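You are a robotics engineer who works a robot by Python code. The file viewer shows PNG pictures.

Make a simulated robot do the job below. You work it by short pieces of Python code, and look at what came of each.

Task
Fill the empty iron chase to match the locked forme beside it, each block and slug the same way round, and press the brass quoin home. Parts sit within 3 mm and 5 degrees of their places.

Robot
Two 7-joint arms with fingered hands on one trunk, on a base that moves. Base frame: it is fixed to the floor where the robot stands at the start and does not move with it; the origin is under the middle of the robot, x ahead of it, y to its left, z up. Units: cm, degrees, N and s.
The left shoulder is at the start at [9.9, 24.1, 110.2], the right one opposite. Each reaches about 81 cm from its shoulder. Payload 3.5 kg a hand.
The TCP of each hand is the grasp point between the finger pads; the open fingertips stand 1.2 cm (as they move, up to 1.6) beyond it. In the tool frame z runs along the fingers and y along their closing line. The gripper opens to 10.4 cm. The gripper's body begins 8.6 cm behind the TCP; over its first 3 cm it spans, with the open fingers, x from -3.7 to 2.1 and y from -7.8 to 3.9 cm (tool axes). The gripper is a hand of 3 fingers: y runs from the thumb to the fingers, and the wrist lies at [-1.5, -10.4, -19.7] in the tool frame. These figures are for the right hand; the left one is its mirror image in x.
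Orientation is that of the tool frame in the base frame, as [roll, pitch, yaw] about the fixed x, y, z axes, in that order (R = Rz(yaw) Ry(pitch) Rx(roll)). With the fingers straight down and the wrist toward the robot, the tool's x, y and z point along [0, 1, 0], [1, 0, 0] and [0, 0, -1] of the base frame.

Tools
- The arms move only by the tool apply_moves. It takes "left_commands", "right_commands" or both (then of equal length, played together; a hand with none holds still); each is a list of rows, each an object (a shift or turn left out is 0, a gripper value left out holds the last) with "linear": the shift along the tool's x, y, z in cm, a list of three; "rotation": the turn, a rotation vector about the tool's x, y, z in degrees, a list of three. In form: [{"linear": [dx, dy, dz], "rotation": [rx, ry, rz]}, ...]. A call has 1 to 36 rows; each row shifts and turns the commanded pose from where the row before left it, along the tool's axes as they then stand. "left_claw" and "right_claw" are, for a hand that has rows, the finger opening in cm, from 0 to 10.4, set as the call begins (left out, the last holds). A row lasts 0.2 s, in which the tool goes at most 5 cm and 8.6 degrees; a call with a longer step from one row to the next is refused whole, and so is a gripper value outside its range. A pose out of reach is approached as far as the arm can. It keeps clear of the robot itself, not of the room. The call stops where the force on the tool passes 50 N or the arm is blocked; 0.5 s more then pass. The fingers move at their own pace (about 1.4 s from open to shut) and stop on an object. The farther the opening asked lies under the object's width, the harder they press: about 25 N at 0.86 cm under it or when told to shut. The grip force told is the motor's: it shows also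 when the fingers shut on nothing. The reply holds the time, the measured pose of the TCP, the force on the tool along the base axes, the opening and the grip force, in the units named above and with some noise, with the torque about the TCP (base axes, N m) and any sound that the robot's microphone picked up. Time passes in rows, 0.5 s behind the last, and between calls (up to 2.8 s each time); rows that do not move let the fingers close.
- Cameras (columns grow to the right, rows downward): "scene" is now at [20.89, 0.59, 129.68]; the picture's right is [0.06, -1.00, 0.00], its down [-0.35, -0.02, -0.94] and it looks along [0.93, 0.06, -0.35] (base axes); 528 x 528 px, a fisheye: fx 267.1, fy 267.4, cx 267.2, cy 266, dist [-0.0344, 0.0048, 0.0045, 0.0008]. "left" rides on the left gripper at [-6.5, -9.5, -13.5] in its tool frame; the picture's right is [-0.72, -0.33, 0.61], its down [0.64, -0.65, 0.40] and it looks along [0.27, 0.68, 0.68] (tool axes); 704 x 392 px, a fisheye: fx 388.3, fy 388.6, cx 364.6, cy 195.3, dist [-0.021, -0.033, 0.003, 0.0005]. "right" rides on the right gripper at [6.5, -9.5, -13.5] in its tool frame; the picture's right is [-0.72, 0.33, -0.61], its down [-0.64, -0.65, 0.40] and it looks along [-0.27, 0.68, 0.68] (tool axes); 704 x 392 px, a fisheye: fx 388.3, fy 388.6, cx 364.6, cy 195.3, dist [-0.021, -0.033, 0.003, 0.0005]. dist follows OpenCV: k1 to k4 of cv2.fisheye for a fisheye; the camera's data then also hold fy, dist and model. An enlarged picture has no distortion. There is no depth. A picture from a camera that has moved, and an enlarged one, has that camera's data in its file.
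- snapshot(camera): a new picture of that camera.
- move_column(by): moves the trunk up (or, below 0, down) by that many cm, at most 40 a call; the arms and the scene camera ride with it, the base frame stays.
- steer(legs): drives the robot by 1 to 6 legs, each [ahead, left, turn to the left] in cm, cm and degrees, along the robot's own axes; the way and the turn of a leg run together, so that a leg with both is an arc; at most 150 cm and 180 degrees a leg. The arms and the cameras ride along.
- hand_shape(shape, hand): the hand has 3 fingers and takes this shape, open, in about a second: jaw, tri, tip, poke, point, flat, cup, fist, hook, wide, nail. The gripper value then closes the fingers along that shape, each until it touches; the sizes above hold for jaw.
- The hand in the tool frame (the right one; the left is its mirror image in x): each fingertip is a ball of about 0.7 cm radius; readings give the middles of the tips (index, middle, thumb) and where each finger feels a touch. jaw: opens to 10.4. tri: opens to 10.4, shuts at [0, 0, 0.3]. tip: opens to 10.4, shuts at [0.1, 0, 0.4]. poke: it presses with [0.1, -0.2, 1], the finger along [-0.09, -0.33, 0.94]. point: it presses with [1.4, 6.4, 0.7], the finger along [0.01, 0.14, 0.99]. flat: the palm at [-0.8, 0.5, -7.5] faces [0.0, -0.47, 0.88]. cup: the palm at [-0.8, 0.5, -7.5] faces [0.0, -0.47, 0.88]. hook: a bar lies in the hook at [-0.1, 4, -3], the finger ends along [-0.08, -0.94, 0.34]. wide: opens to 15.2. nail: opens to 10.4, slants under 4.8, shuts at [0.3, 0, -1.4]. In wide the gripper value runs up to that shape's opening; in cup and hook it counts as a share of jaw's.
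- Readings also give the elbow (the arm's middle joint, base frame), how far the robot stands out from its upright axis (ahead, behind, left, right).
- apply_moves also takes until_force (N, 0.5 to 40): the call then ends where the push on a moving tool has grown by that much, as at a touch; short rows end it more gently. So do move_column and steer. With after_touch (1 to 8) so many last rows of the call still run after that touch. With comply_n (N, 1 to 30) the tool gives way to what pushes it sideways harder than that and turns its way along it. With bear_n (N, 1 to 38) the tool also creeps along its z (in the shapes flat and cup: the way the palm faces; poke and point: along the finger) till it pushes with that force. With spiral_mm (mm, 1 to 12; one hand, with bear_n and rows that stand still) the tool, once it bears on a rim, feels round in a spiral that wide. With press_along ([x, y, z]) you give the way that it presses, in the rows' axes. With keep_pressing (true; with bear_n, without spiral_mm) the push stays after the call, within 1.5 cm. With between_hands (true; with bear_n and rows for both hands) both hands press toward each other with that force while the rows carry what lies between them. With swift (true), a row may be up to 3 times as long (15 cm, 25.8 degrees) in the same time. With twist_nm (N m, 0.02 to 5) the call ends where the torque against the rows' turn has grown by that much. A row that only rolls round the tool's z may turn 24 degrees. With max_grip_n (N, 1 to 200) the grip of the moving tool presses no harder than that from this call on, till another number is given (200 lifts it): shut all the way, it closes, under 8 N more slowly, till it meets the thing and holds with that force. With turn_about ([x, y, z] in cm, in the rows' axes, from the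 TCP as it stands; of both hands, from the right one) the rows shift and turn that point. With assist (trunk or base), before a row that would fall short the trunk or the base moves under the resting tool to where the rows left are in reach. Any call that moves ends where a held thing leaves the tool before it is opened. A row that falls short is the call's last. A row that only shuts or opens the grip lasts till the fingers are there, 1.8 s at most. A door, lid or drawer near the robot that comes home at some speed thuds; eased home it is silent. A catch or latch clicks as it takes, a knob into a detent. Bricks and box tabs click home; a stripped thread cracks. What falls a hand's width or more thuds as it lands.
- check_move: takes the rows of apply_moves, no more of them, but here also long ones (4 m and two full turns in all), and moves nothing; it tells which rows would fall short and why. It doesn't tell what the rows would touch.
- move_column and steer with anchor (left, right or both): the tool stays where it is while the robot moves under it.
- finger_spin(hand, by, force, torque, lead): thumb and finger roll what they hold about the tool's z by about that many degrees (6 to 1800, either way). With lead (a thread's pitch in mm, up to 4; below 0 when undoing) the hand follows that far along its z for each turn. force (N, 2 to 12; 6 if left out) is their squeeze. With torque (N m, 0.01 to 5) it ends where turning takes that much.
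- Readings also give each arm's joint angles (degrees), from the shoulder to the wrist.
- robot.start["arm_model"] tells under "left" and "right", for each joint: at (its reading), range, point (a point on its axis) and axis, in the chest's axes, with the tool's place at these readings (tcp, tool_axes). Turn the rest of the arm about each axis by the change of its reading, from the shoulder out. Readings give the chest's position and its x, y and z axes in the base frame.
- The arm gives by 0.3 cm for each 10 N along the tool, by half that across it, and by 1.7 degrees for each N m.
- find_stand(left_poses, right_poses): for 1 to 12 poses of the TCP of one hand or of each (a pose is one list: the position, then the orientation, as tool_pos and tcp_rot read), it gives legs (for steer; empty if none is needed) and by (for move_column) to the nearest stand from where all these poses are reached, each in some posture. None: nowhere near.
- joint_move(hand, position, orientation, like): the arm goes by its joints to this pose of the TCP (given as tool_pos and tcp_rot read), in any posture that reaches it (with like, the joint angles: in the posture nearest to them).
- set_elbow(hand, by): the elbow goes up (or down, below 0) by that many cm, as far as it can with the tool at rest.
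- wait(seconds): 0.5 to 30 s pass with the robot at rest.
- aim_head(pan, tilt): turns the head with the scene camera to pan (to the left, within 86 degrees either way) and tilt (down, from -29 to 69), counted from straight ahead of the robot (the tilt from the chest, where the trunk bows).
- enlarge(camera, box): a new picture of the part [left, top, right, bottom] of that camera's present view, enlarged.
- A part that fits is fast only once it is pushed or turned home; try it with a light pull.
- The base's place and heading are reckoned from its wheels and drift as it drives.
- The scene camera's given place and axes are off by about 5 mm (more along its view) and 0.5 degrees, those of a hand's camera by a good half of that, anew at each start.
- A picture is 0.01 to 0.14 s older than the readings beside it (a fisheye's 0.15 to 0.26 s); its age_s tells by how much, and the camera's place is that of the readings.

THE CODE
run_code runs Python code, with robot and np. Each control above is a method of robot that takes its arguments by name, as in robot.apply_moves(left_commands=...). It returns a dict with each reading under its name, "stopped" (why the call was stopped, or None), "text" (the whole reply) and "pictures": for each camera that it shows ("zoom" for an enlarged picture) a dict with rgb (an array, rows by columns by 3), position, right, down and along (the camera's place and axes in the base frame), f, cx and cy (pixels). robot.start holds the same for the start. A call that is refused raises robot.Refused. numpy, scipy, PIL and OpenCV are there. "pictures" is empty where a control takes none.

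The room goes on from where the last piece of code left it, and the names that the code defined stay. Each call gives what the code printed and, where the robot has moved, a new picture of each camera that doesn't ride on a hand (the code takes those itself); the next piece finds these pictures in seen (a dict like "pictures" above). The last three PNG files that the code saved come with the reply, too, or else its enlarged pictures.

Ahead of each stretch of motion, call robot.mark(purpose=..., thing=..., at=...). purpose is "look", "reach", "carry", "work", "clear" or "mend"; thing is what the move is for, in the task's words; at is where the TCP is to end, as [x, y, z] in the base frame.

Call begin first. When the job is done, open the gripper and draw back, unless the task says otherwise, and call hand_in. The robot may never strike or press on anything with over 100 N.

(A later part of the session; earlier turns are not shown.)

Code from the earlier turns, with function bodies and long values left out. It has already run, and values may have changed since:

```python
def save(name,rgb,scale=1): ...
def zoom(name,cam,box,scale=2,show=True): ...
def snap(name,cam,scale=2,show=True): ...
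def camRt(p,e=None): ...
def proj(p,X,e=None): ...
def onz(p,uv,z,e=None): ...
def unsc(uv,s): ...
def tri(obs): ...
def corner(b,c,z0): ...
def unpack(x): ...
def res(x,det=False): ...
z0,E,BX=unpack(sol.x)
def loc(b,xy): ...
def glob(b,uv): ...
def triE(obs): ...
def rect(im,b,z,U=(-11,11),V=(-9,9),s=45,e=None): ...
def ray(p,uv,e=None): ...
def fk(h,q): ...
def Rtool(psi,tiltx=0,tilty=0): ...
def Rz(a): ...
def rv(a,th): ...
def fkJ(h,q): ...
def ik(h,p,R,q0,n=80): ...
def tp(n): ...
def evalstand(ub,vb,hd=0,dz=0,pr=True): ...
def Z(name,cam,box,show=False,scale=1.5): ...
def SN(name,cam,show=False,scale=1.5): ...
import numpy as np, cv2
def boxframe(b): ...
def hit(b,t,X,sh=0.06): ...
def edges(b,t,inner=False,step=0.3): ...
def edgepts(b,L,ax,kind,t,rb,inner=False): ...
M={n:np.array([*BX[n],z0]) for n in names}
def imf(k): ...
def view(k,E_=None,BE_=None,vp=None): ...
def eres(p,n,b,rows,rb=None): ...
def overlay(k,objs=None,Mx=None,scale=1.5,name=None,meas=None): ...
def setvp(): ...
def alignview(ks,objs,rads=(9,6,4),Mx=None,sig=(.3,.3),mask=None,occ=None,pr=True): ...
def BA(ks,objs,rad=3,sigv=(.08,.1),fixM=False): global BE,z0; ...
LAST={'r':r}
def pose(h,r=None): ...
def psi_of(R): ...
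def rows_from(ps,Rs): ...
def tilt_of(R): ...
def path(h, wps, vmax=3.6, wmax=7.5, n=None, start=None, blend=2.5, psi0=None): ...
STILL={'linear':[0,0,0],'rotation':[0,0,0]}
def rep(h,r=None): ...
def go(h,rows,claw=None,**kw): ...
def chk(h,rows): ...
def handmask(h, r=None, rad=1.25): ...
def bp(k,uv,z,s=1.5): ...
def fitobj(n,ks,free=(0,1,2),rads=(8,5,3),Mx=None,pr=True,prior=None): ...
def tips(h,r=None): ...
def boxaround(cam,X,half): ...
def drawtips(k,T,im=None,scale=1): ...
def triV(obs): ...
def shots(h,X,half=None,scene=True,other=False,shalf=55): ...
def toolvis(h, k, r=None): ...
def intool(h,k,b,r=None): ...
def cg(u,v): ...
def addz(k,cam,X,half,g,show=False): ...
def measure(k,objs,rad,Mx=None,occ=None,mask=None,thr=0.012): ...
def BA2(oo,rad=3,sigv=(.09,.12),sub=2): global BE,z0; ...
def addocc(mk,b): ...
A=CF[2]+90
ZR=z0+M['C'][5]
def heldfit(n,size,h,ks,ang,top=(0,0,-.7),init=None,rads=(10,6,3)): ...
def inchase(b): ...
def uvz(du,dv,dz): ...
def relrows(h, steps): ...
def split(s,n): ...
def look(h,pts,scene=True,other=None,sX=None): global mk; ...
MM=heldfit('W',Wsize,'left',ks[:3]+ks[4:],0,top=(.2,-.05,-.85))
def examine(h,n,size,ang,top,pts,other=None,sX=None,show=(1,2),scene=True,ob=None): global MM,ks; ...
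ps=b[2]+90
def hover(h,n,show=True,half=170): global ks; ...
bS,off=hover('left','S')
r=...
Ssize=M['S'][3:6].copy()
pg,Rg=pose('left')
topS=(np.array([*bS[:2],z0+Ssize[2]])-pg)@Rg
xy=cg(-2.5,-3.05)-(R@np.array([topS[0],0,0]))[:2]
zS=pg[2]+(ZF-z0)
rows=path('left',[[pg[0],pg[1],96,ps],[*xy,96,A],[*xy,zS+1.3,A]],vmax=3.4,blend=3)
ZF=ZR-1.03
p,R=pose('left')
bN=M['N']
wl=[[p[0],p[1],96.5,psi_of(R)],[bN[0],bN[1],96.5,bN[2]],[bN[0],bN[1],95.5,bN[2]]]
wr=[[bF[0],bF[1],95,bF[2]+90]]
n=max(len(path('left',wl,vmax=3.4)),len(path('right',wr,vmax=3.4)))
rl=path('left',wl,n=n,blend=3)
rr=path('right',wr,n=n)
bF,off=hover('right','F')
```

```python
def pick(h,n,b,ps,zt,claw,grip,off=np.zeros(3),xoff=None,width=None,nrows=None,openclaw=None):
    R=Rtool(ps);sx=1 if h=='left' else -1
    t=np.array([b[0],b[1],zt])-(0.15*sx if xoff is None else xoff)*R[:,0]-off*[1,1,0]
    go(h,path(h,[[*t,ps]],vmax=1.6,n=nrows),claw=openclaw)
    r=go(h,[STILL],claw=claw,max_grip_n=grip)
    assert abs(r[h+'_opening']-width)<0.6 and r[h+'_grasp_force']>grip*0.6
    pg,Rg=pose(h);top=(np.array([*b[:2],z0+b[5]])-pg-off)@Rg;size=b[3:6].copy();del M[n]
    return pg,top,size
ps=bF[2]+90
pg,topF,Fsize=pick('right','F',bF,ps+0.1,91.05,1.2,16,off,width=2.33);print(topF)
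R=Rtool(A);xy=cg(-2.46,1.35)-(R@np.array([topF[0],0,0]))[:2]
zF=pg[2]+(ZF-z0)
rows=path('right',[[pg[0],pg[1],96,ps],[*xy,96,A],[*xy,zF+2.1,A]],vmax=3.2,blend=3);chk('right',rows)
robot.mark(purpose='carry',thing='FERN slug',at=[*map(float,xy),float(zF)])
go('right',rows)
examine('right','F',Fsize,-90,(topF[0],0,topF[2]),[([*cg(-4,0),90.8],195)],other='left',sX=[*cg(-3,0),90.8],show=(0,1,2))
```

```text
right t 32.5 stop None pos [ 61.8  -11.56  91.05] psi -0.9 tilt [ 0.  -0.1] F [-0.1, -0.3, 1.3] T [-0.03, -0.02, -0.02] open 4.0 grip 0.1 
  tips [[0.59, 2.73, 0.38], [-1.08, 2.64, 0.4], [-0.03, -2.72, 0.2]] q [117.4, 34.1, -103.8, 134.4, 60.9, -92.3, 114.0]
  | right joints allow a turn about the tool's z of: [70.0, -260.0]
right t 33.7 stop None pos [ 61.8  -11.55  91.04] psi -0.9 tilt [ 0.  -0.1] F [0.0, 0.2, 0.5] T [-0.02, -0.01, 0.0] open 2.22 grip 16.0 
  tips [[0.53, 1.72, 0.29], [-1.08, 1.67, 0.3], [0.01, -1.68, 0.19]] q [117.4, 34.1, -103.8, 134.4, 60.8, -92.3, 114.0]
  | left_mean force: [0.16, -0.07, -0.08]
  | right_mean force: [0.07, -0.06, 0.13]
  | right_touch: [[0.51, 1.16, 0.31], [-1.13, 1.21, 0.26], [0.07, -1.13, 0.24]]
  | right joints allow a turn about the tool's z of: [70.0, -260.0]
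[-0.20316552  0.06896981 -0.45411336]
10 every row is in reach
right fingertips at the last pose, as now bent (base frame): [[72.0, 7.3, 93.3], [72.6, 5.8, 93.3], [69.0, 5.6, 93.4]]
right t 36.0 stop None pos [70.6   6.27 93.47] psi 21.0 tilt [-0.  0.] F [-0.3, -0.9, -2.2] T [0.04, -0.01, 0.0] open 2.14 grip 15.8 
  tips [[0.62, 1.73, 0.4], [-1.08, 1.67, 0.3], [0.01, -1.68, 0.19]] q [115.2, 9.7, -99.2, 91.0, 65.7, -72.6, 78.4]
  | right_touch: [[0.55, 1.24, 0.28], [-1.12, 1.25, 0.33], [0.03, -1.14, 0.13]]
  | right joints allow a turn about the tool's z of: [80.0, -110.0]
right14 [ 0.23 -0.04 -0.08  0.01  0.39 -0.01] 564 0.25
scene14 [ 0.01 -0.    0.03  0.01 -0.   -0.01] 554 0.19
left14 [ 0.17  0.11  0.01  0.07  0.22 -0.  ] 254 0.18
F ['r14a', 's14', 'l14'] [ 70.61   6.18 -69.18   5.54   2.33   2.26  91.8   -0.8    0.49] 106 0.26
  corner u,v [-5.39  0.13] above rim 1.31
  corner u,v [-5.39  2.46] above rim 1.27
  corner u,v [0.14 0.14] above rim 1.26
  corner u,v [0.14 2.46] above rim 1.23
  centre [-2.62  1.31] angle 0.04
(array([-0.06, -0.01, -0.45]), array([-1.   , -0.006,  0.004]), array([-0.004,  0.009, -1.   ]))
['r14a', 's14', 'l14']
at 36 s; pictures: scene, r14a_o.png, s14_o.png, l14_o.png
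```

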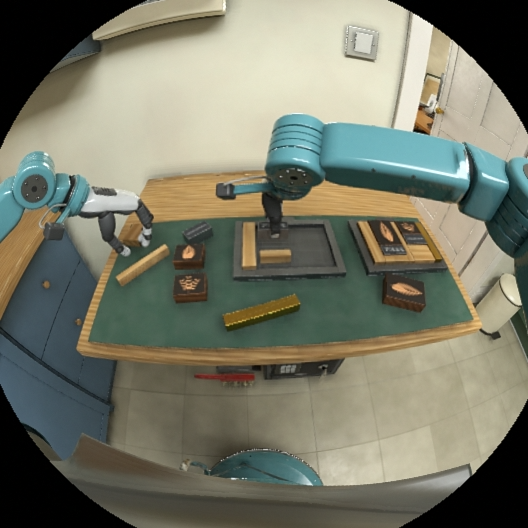

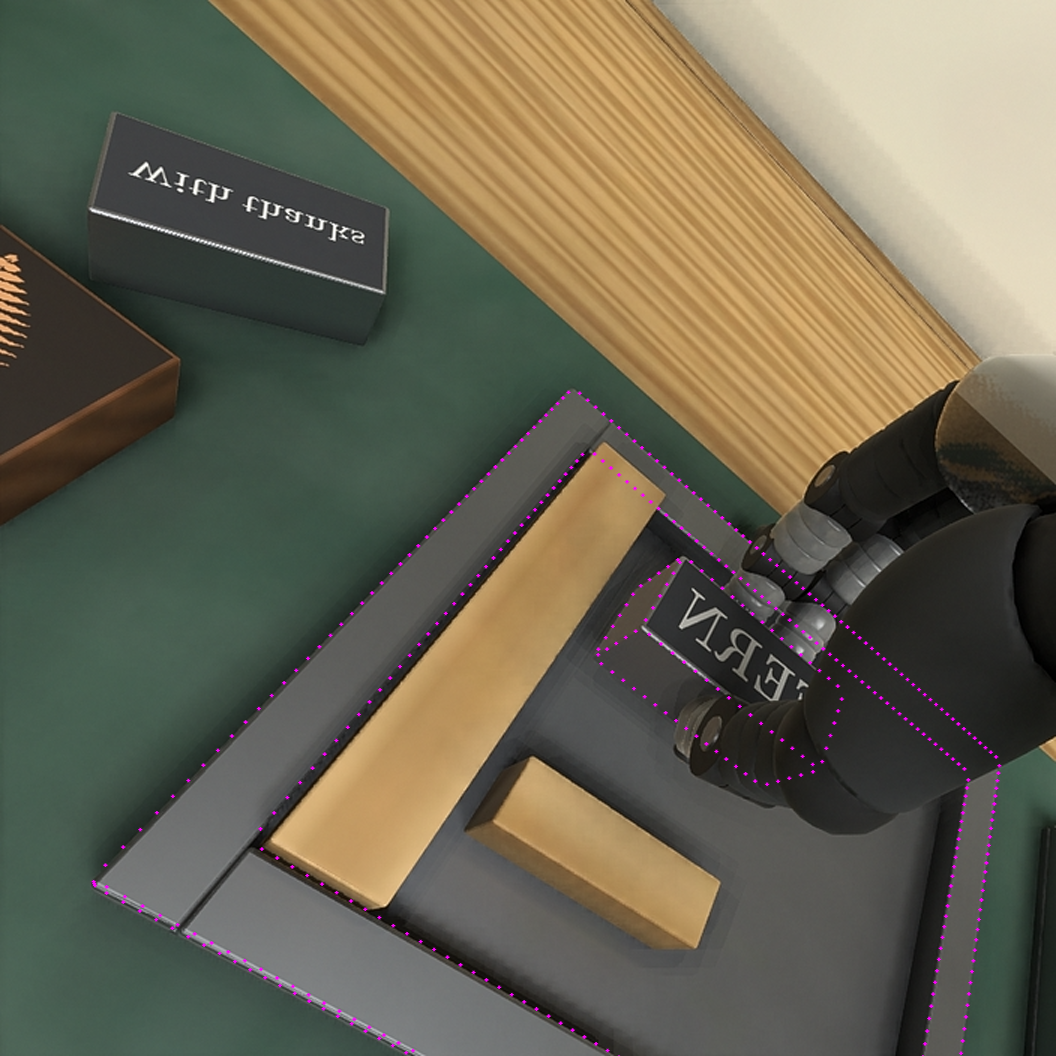

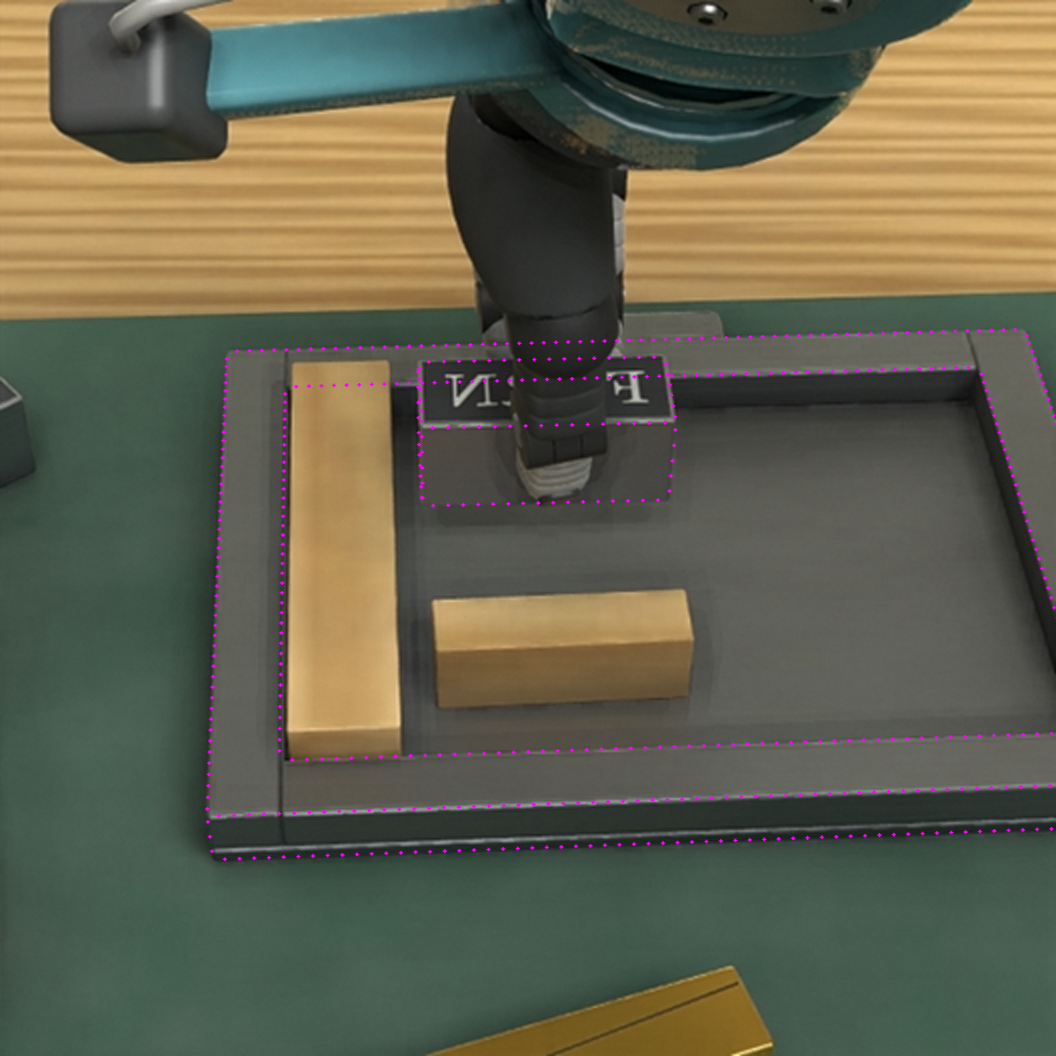

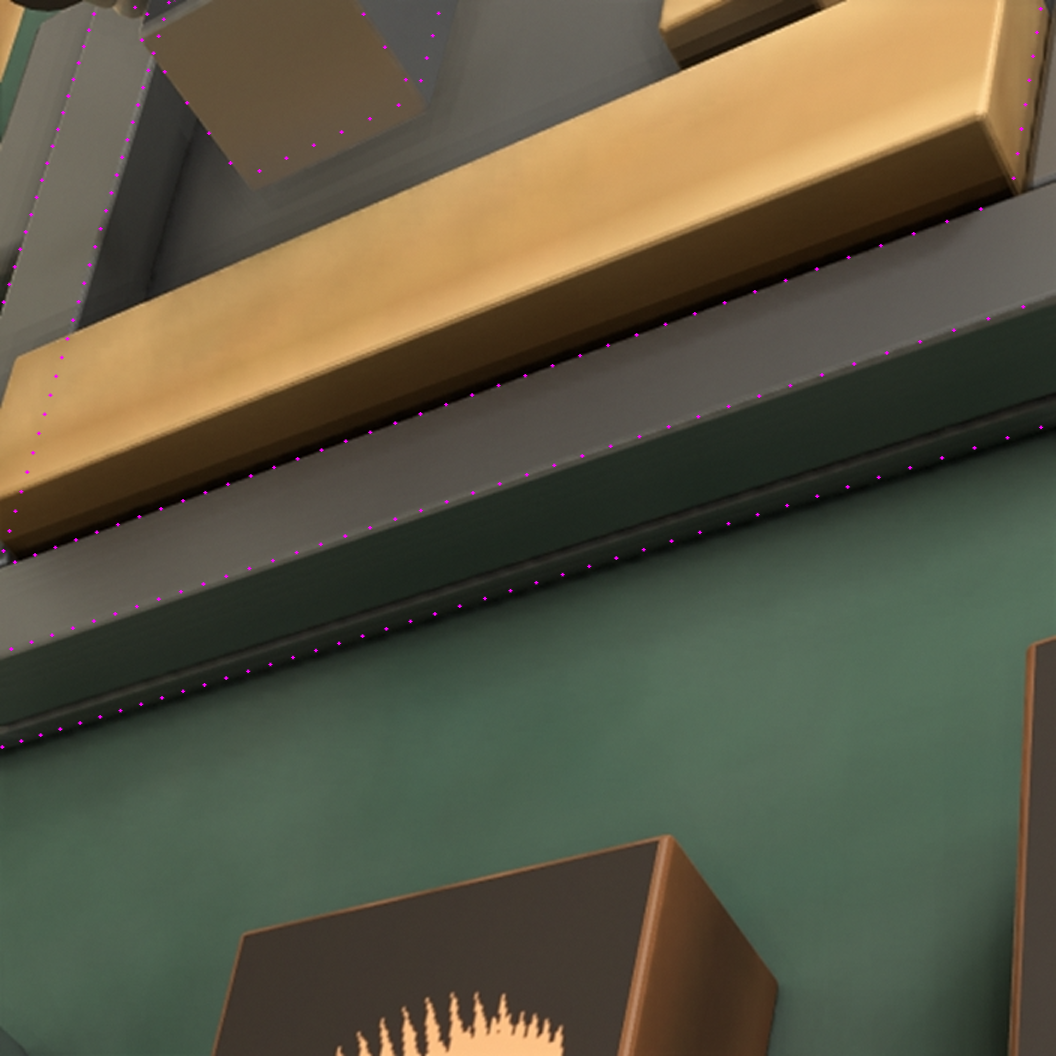

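```python
go('right',relrows('right',[[0.05,0.1,-0.45],[0.1,0.15,-0.65],[0,0,-0.5]]+split([0,0,-1.05],7)),until_force=3.0)
p,R=pose('right')
robot.mark(purpose='clear',thing='FERN slug',at=[float(p[0]),float(p[1]),96.0])
assert p[2]<zF+0.35
go('right',[STILL],claw=3.1)
examine('right','F',Fsize,-90,(-0.1,0,-0.45),[([*cg(-4,0),90.8],195)],other='left',sX=[*cg(-3,0),90.8],show=(0,1))
```

```text
right t 38.3 stop stopped in row 9 (right hand): the force on the tool changed by as much as was asked; the commanded pose now lies on the row's line, as far along as the tool got pos [70.9   6.19 91.4 ] psi 20.9 tilt [0. 0.] F [0.6, -0.4, -2.0] T [-0.01, -0.03, -0.02] open 2.11 grip 16.1 
  tips [[0.6, 1.59, 0.42], [-1.08, 1.67, 0.3], [-0.1, -1.7, 0.17]] q [113.0, 9.7, -100.2, 90.9, 63.2, -71.4, 79.3]
  | right_touch: [[0.69, 1.17, 0.35], [-1.1, 1.19, 0.37], [-0.14, -1.14, 0.18]]
  | right joints allow a turn about the tool's z of: [80.0, -110.0]
  | stopped in row 9 (right hand): the force on the tool changed by as much as was asked; the commanded pose now lies on the row's line, as far along as the tool got
right t 39.7 stop None pos [70.9   6.2  91.39] psi 20.9 tilt [0. 0.] F [-0.4, 0.3, -0.5] T [0.0, 0.0, 0.04] open 3.08 grip 0.0 
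  tips [[0.59, 2.2, 0.42], [-1.1, 2.18, 0.41], [-0.05, -2.21, 0.17]] q [112.9, 9.8, -100.2, 90.9, 63.2, -71.4, 79.3]
  | left_mean force: [0.04, -0.03, -0.1]
  | right_mean force: [-0.07, -0.17, -0.6]
  | right joints allow a turn about the tool's z of: [80.0, -110.0]
right15 [-0.13 -0.06  0.09 -0.12  0.2  -0.  ] 506 0.3
scene15 [ 0.    0.   -0.    0.01  0.   -0.  ] 560 0.17
left15 [ 0.08  0.14  0.    0.02  0.1  -0.06] 247 0.21
F ['r15a', 's15', 'l15'] [ 70.83   6.1  -68.61   5.54   2.33   2.26  89.47  -1.17   0.55] 125 0.33
  corner u,v [-5.22  0.27] above rim -1.02
  corner u,v [-5.25  2.6 ] above rim -1.07
  corner u,v [0.31 0.33] above rim -1.07
  corner u,v [0.29 2.65] above rim -1.12
  centre [-2.46  1.48] angle 0.61
(array([-0.26, -0.15, -0.48]), array([-1.   ,  0.006,  0.007]), array([-0.007,  0.02 , -1.   ]))
['r15a', 's15', 'l15']
at 40 s; pictures: scene, r15a_o.png, s15_o.png
```

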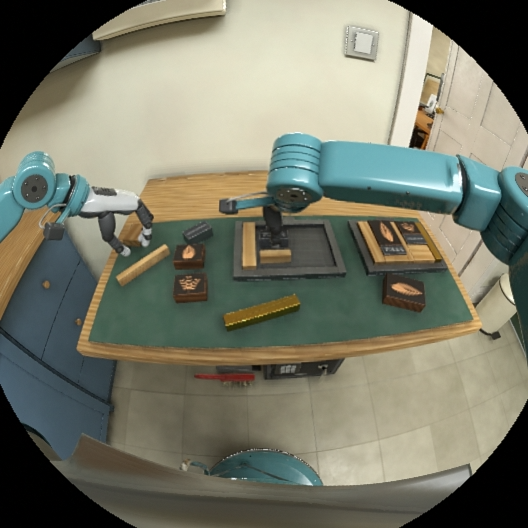

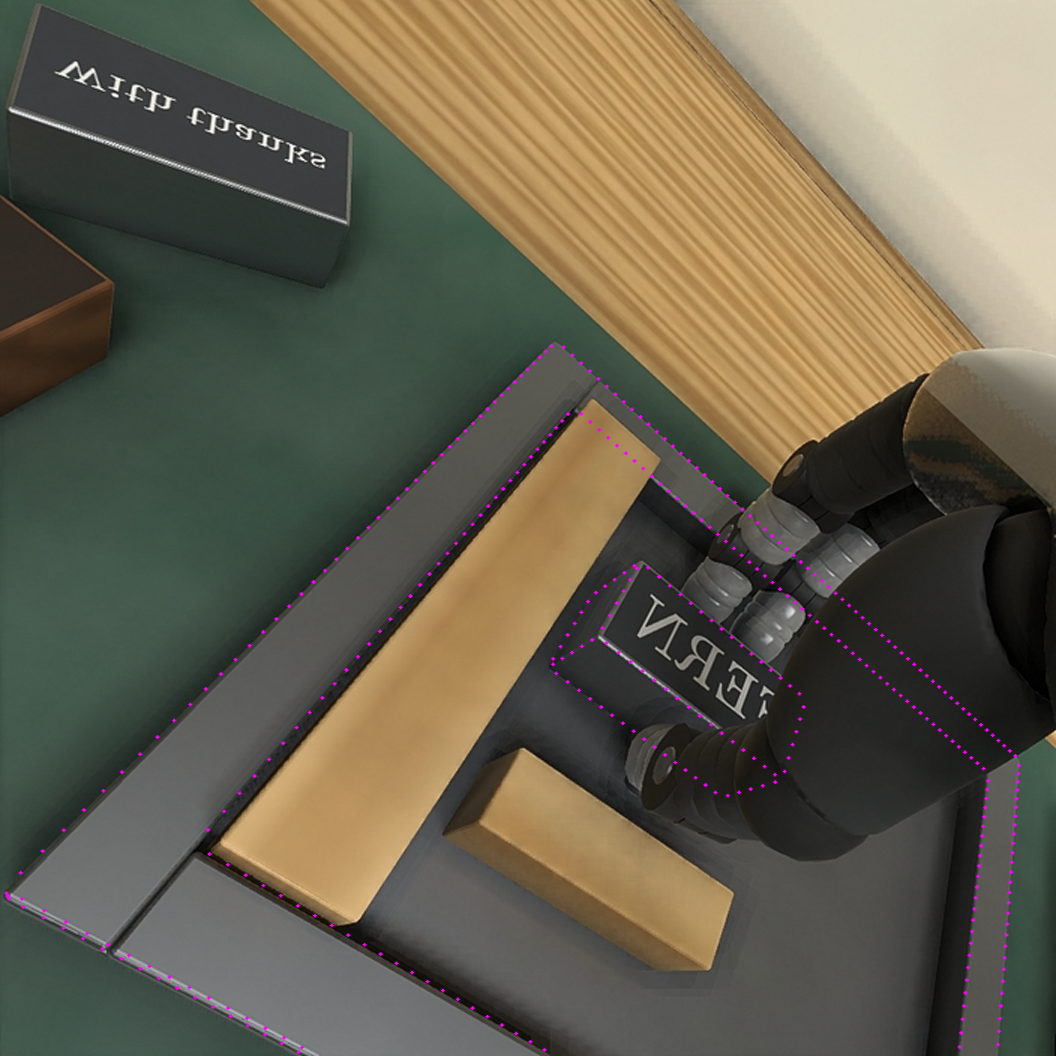

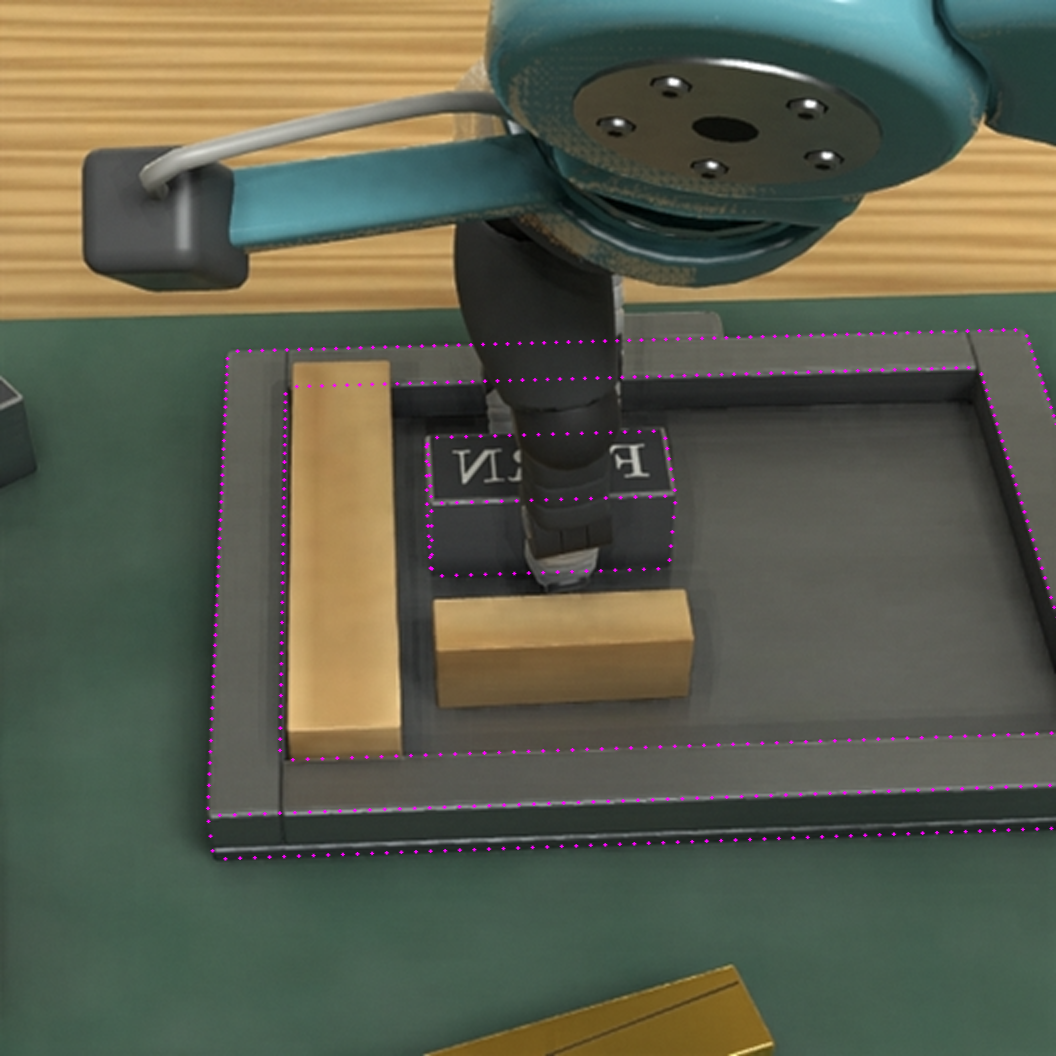

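```python
M['F']=np.array([*MM['F'][:6],ZF])
p,R=pose('right');bB=M['B'];ps=bB[2]+90
rows=path('right',[[p[0],p[1],96.5,psi_of(R)],[bB[0],bB[1],96.5,ps],[bB[0],bB[1],95.5,ps]],vmax=3.4,blend=3);chk('right',rows)
xy=cg(-0.93,7.0)
test=path('right',[[p[0],p[1],96.5,psi_of(R)],[bB[0],bB[1],96.5,ps],[bB[0],bB[1],91,ps],[bB[0],bB[1],96.5,ps],[*xy,96.5,A+90],[*xy,92.6,A+90],[*cg(-0.93,1.8),92.6,A+90]],vmax=4.5,wmax=8.4,blend=0.5,n=30);chk('right',test)
robot.mark(purpose='reach',thing='fern block',at=[float(bB[0]),float(bB[1]),91.0])
go('right',rows)
bB,off=hover('right','B')
```

```text
12 every row is in reach
right fingertips at the last pose, as now bent (base frame): [[67.8, -19.6, 95.2], [67.8, -21.3, 95.2], [63.4, -20.3, 95.4]]
30 right hand would fall short: row 27 (row 27: the arm is stretched; short by 0.9 cm and 2.0 degrees; another posture of the arm reaches the last pose; with assist the robot looks for a place from which the rows are in reach)
right fingertips at the last pose, as now bent (base frame): [[70.3, 6.6, 92.3], [71.9, 7.2, 92.3], [72.5, 2.7, 92.5]]
right t 42.4 stop None pos [ 65.67 -20.3   95.66] psi -0.5 tilt [ 0.  -0.2] F [-0.2, 0.1, -0.2] T [0.0, -0.02, -0.01] open 3.13 grip 0.0 
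  tips [[0.59, 2.2, 0.42], [-1.1, 2.18, 0.41], [-0.01, -2.27, 0.32]] q [122.7, 55.5, -99.8, 135.5, 65.6, -88.2, 92.5]
  | right joints allow a turn about the tool's z of: [90.0, -240.0]
right16 [ 0.11 -0.22 -0.25 -0.06 -0.04 -0.14] 401 0.1
scene16 [ 0.01  0.03 -0.08 -0.   -0.01  0.  ] 352 0.08
B ['r16a', 's16'] [ 65.66 -20.13 -90.43   7.91   5.54   2.29  89.08] 245 0.11
moved [ 0.   -0.   -0.03]
vis-read [0.02 0.14 0.33] -0.08
at 42 s; pictures: scene, r16a_o.png, s16_o.png
```

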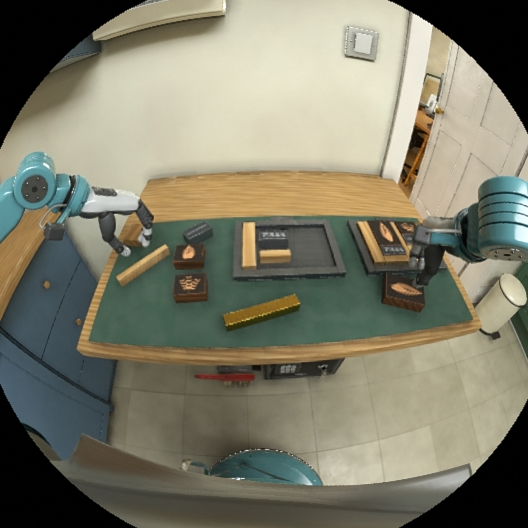

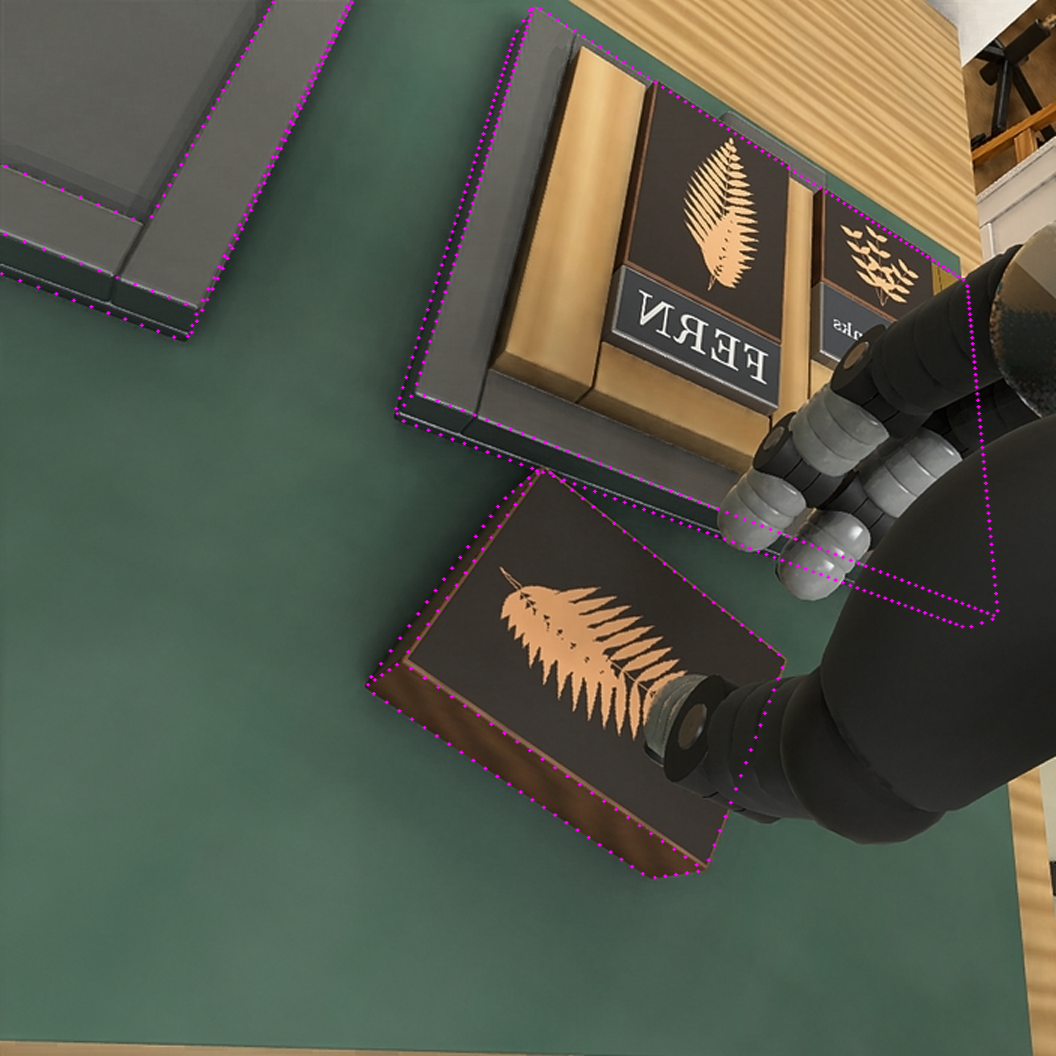

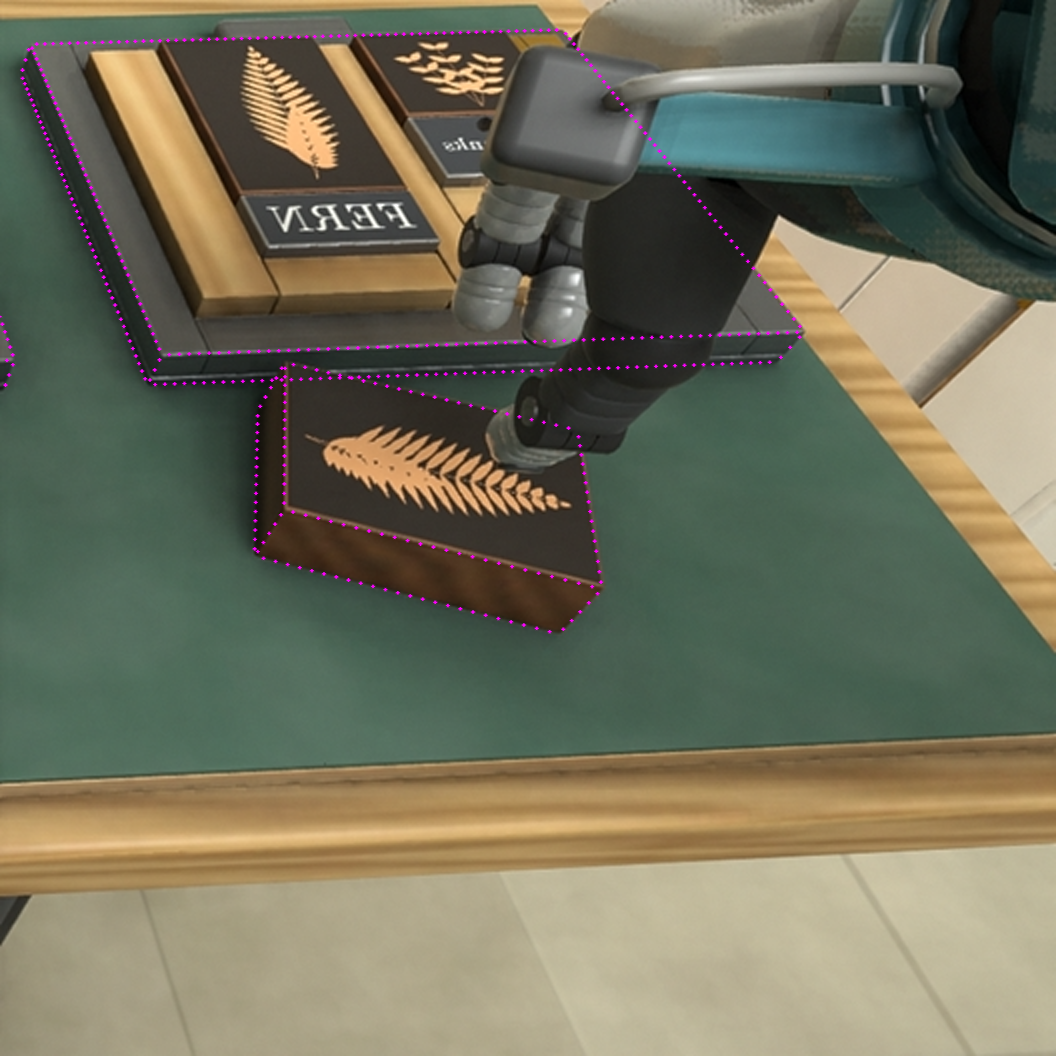

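```python
for ty,sh in [(-5,0.4),(-8,0.4),(-10,0.4)]:
    xy=cg(-0.93,7.1-sh);g=np.array([bB[0],bB[1]+sh])
    test=path('right',[[*g,91,ps,0,ty],[*g,96.5,ps,0,ty],[*xy,96.5,A+90,0,ty],[*xy,92.6,A+90,0,ty],[*cg(-0.93,1.8-sh),92.6,A+90,0,ty],[*cg(-0.93,1.8-sh),91.3,A+90,0,ty]],vmax=4.5,wmax=8.4,blend=0.5,n=34);print(ty);chk('right',test)
```

```text
-5
34 every row is in reach
right fingertips at the last pose, as now bent (base frame): [[69.9, 6.6, 90.8], [71.5, 7.2, 91.0], [72.1, 2.6, 91.0]]
-8
34 every row is in reach
right fingertips at the last pose, as now bent (base frame): [[69.9, 6.7, 90.8], [71.5, 7.3, 91.0], [72.1, 2.7, 91.0]]
-10
34 every row is in reach
right fingertips at the last pose, as now bent (base frame): [[70.0, 6.7, 90.8], [71.5, 7.3, 91.1], [72.1, 2.7, 91.0]]
at 42 s; pictures: scene
```

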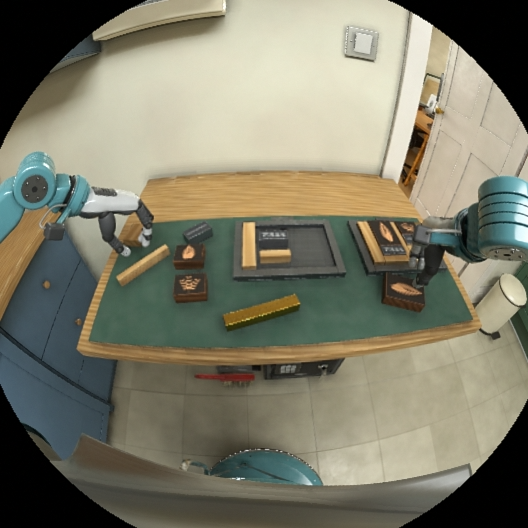

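```python
t=np.array([bB[0]-0.02,bB[1]+0.15-0.1,90.92])
go('right',path('right',[[*t,ps+0.1,0,-8]],n=8),claw=6.5)
ks=look('right',[([bB[0],bB[1],90.5],170)]);ob=[o for o in M if o!='Rin']
alignview(ks[:1],ob,rads=(12,6,3),sig=(.1,.08));print(intool('right',ks[0],M['B']));pv,Rv=toolvis('right',ks[0]);off=pv-pose('right')[0];print(off.round(2))
overlay(ks[0],ob)
```

```text
right t 44.3 stop None pos [ 65.59 -20.09  90.83] psi -0.0 tilt [-0.  -7.8] F [0.1, -0.7, -0.6] T [0.01, -0.01, 0.02] open 6.3 grip 0.0 
  tips [[0.63, 3.9, 0.41], [-1.11, 3.97, 0.42], [-0.05, -4.09, 0.27]] q [118.3, 48.5, -106.0, 134.2, 58.4, -91.5, 96.0]
  | right joints allow a turn about the tool's z of: [100.0, -250.0]
right17 [-0.18  0.05 -0.11  0.01  0.01  0.01] 181 0.21
(array([-0.24,  0.24, -0.58]), array([-0.991, -0.007,  0.136]), array([-0.136, -0.   , -0.991]))
[-0.17  0.11 -0.07]
at 44 s; pictures: scene, r17a_o.png
```

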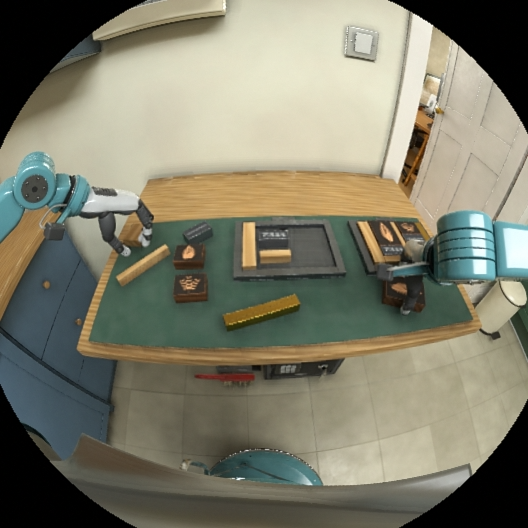

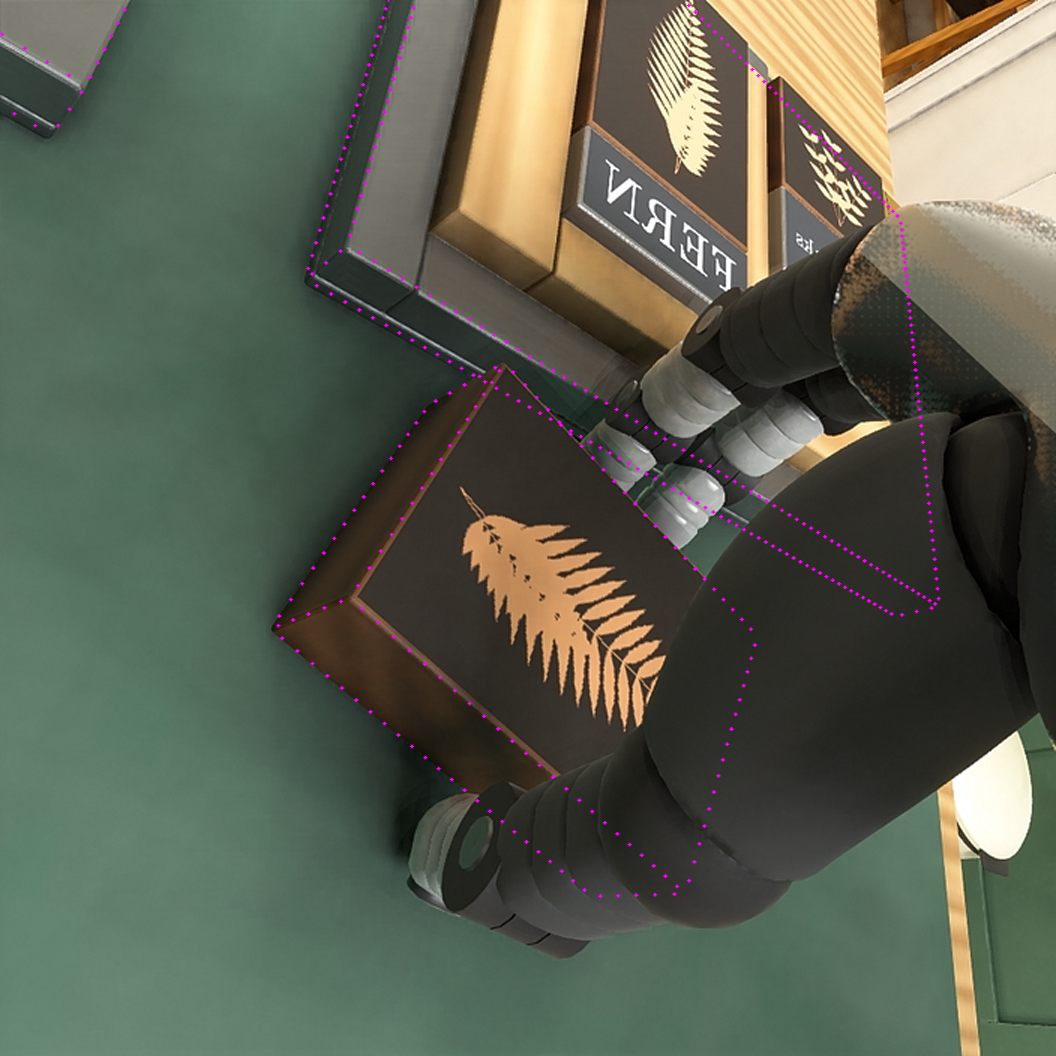

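```python
r=go('right',[STILL],claw=4.4,max_grip_n=15)
assert abs(r['right_opening']-5.5)<0.6 and r['right_grasp_force']>9
pg,Rg=pose('right');Bsize=bB[3:6].copy();topB=np.array([-0.24,0.0,-0.58]);del M['B']
R=Rtool(A+90,0,-8);xy=cg(-0.93,7.3)-(R@topB)[:2]
zB=pg[2]+(ZF-z0)
rows=path('right',[[pg[0],pg[1],96.8,0,0,-8],[*xy,96.8,A+90,0,-8],[*xy,zB+1.6,A+90,0,-8]],vmax=3.2,wmax=7.5,blend=2.5,psi0=50);chk('right',rows)
robot.mark(purpose='carry',thing='fern block',at=[*map(float,cg(-0.93,1.8)),float(zB)])
go('right',rows)
examine('right','B',Bsize,-90,topB,[([*cg(-2,2),90.8],195)],other='left',sX=[*cg(-2,3),90.8],show=(0,1,2))
```

```text
right t 45.6 stop None pos [ 65.61 -20.09  90.84] psi -0.0 tilt [ 0.  -7.9] F [0.7, -1.0, 0.0] T [0.01, 0.0, -0.02] open 4.92 grip 14.5 
  tips [[0.54, 3.09, 0.45], [-1.13, 3.15, 0.31], [-0.03, -3.37, 0.3]] q [118.4, 48.4, -106.0, 134.2, 58.4, -91.6, 96.0]
  | left_mean force: [-0.14, 0.01, -0.15]
  | right_mean force: [0.19, 0.14, 0.06]
  | right_touch: [[0.65, 2.7, 0.43], [-1.1, 2.64, 0.39], [0.06, -2.9, 0.32]]
  | right joints allow a turn about the tool's z of: [100.0, -250.0]
20 every row is in reach
right fingertips at the last pose, as now bent (base frame): [[75.2, 9.5, 92.4], [76.7, 10.2, 92.7], [78.0, 3.6, 92.6]]
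right t 50.0 stop None pos [76.75  6.79 92.86] psi 110.61 tilt [-0.1 -8.1] F [-0.6, 0.6, -0.2] T [-0.03, 0.02, 0.02] open 4.88 grip 13.3 
  tips [[0.54, 3.09, 0.45], [-1.13, 3.15, 0.31], [-0.03, -3.37, 0.3]] q [101.9, 2.4, -80.2, 40.5, 111.9, -72.0, -67.2]
  | right_touch: [[0.57, 2.71, 0.41], [-1.05, 2.69, 0.49], [-0.05, -2.91, 0.31]]
  | right joints allow a turn about the tool's z of: [160.0, 0.0]
right18 [-0.13 -0.09 -0.46  0.04  0.02 -0.22] 929 0.22
scene18 [ 0.05  0.03 -0.    0.01 -0.   -0.02] 683 0.19
left18 [ 0.01  0.09  0.06 -0.    0.02 -0.15] 281 0.23
B ['r18a', 's18', 'l18'] [76.8   6.51 20.24  7.91  5.54  2.29 91.4  -2.04 -0.55] 172 0.48
  corner u,v [2.05 3.24] above rim 0.92
  corner u,v [-3.49  3.29] above rim 0.73
  corner u,v [ 2.12 11.15] above rim 1.0
  corner u,v [-3.42 11.2 ] above rim 0.8
  centre [-0.73  7.21] angle -0.54
(array([-0.33,  0.08, -0.58]), array([-0.992, -0.004,  0.129]), array([-0.129,  0.038, -0.991]))
['r18a', 's18', 'l18']
at 50 s; pictures: scene, r18a_o.png, s18_o.png, l18_o.png
```

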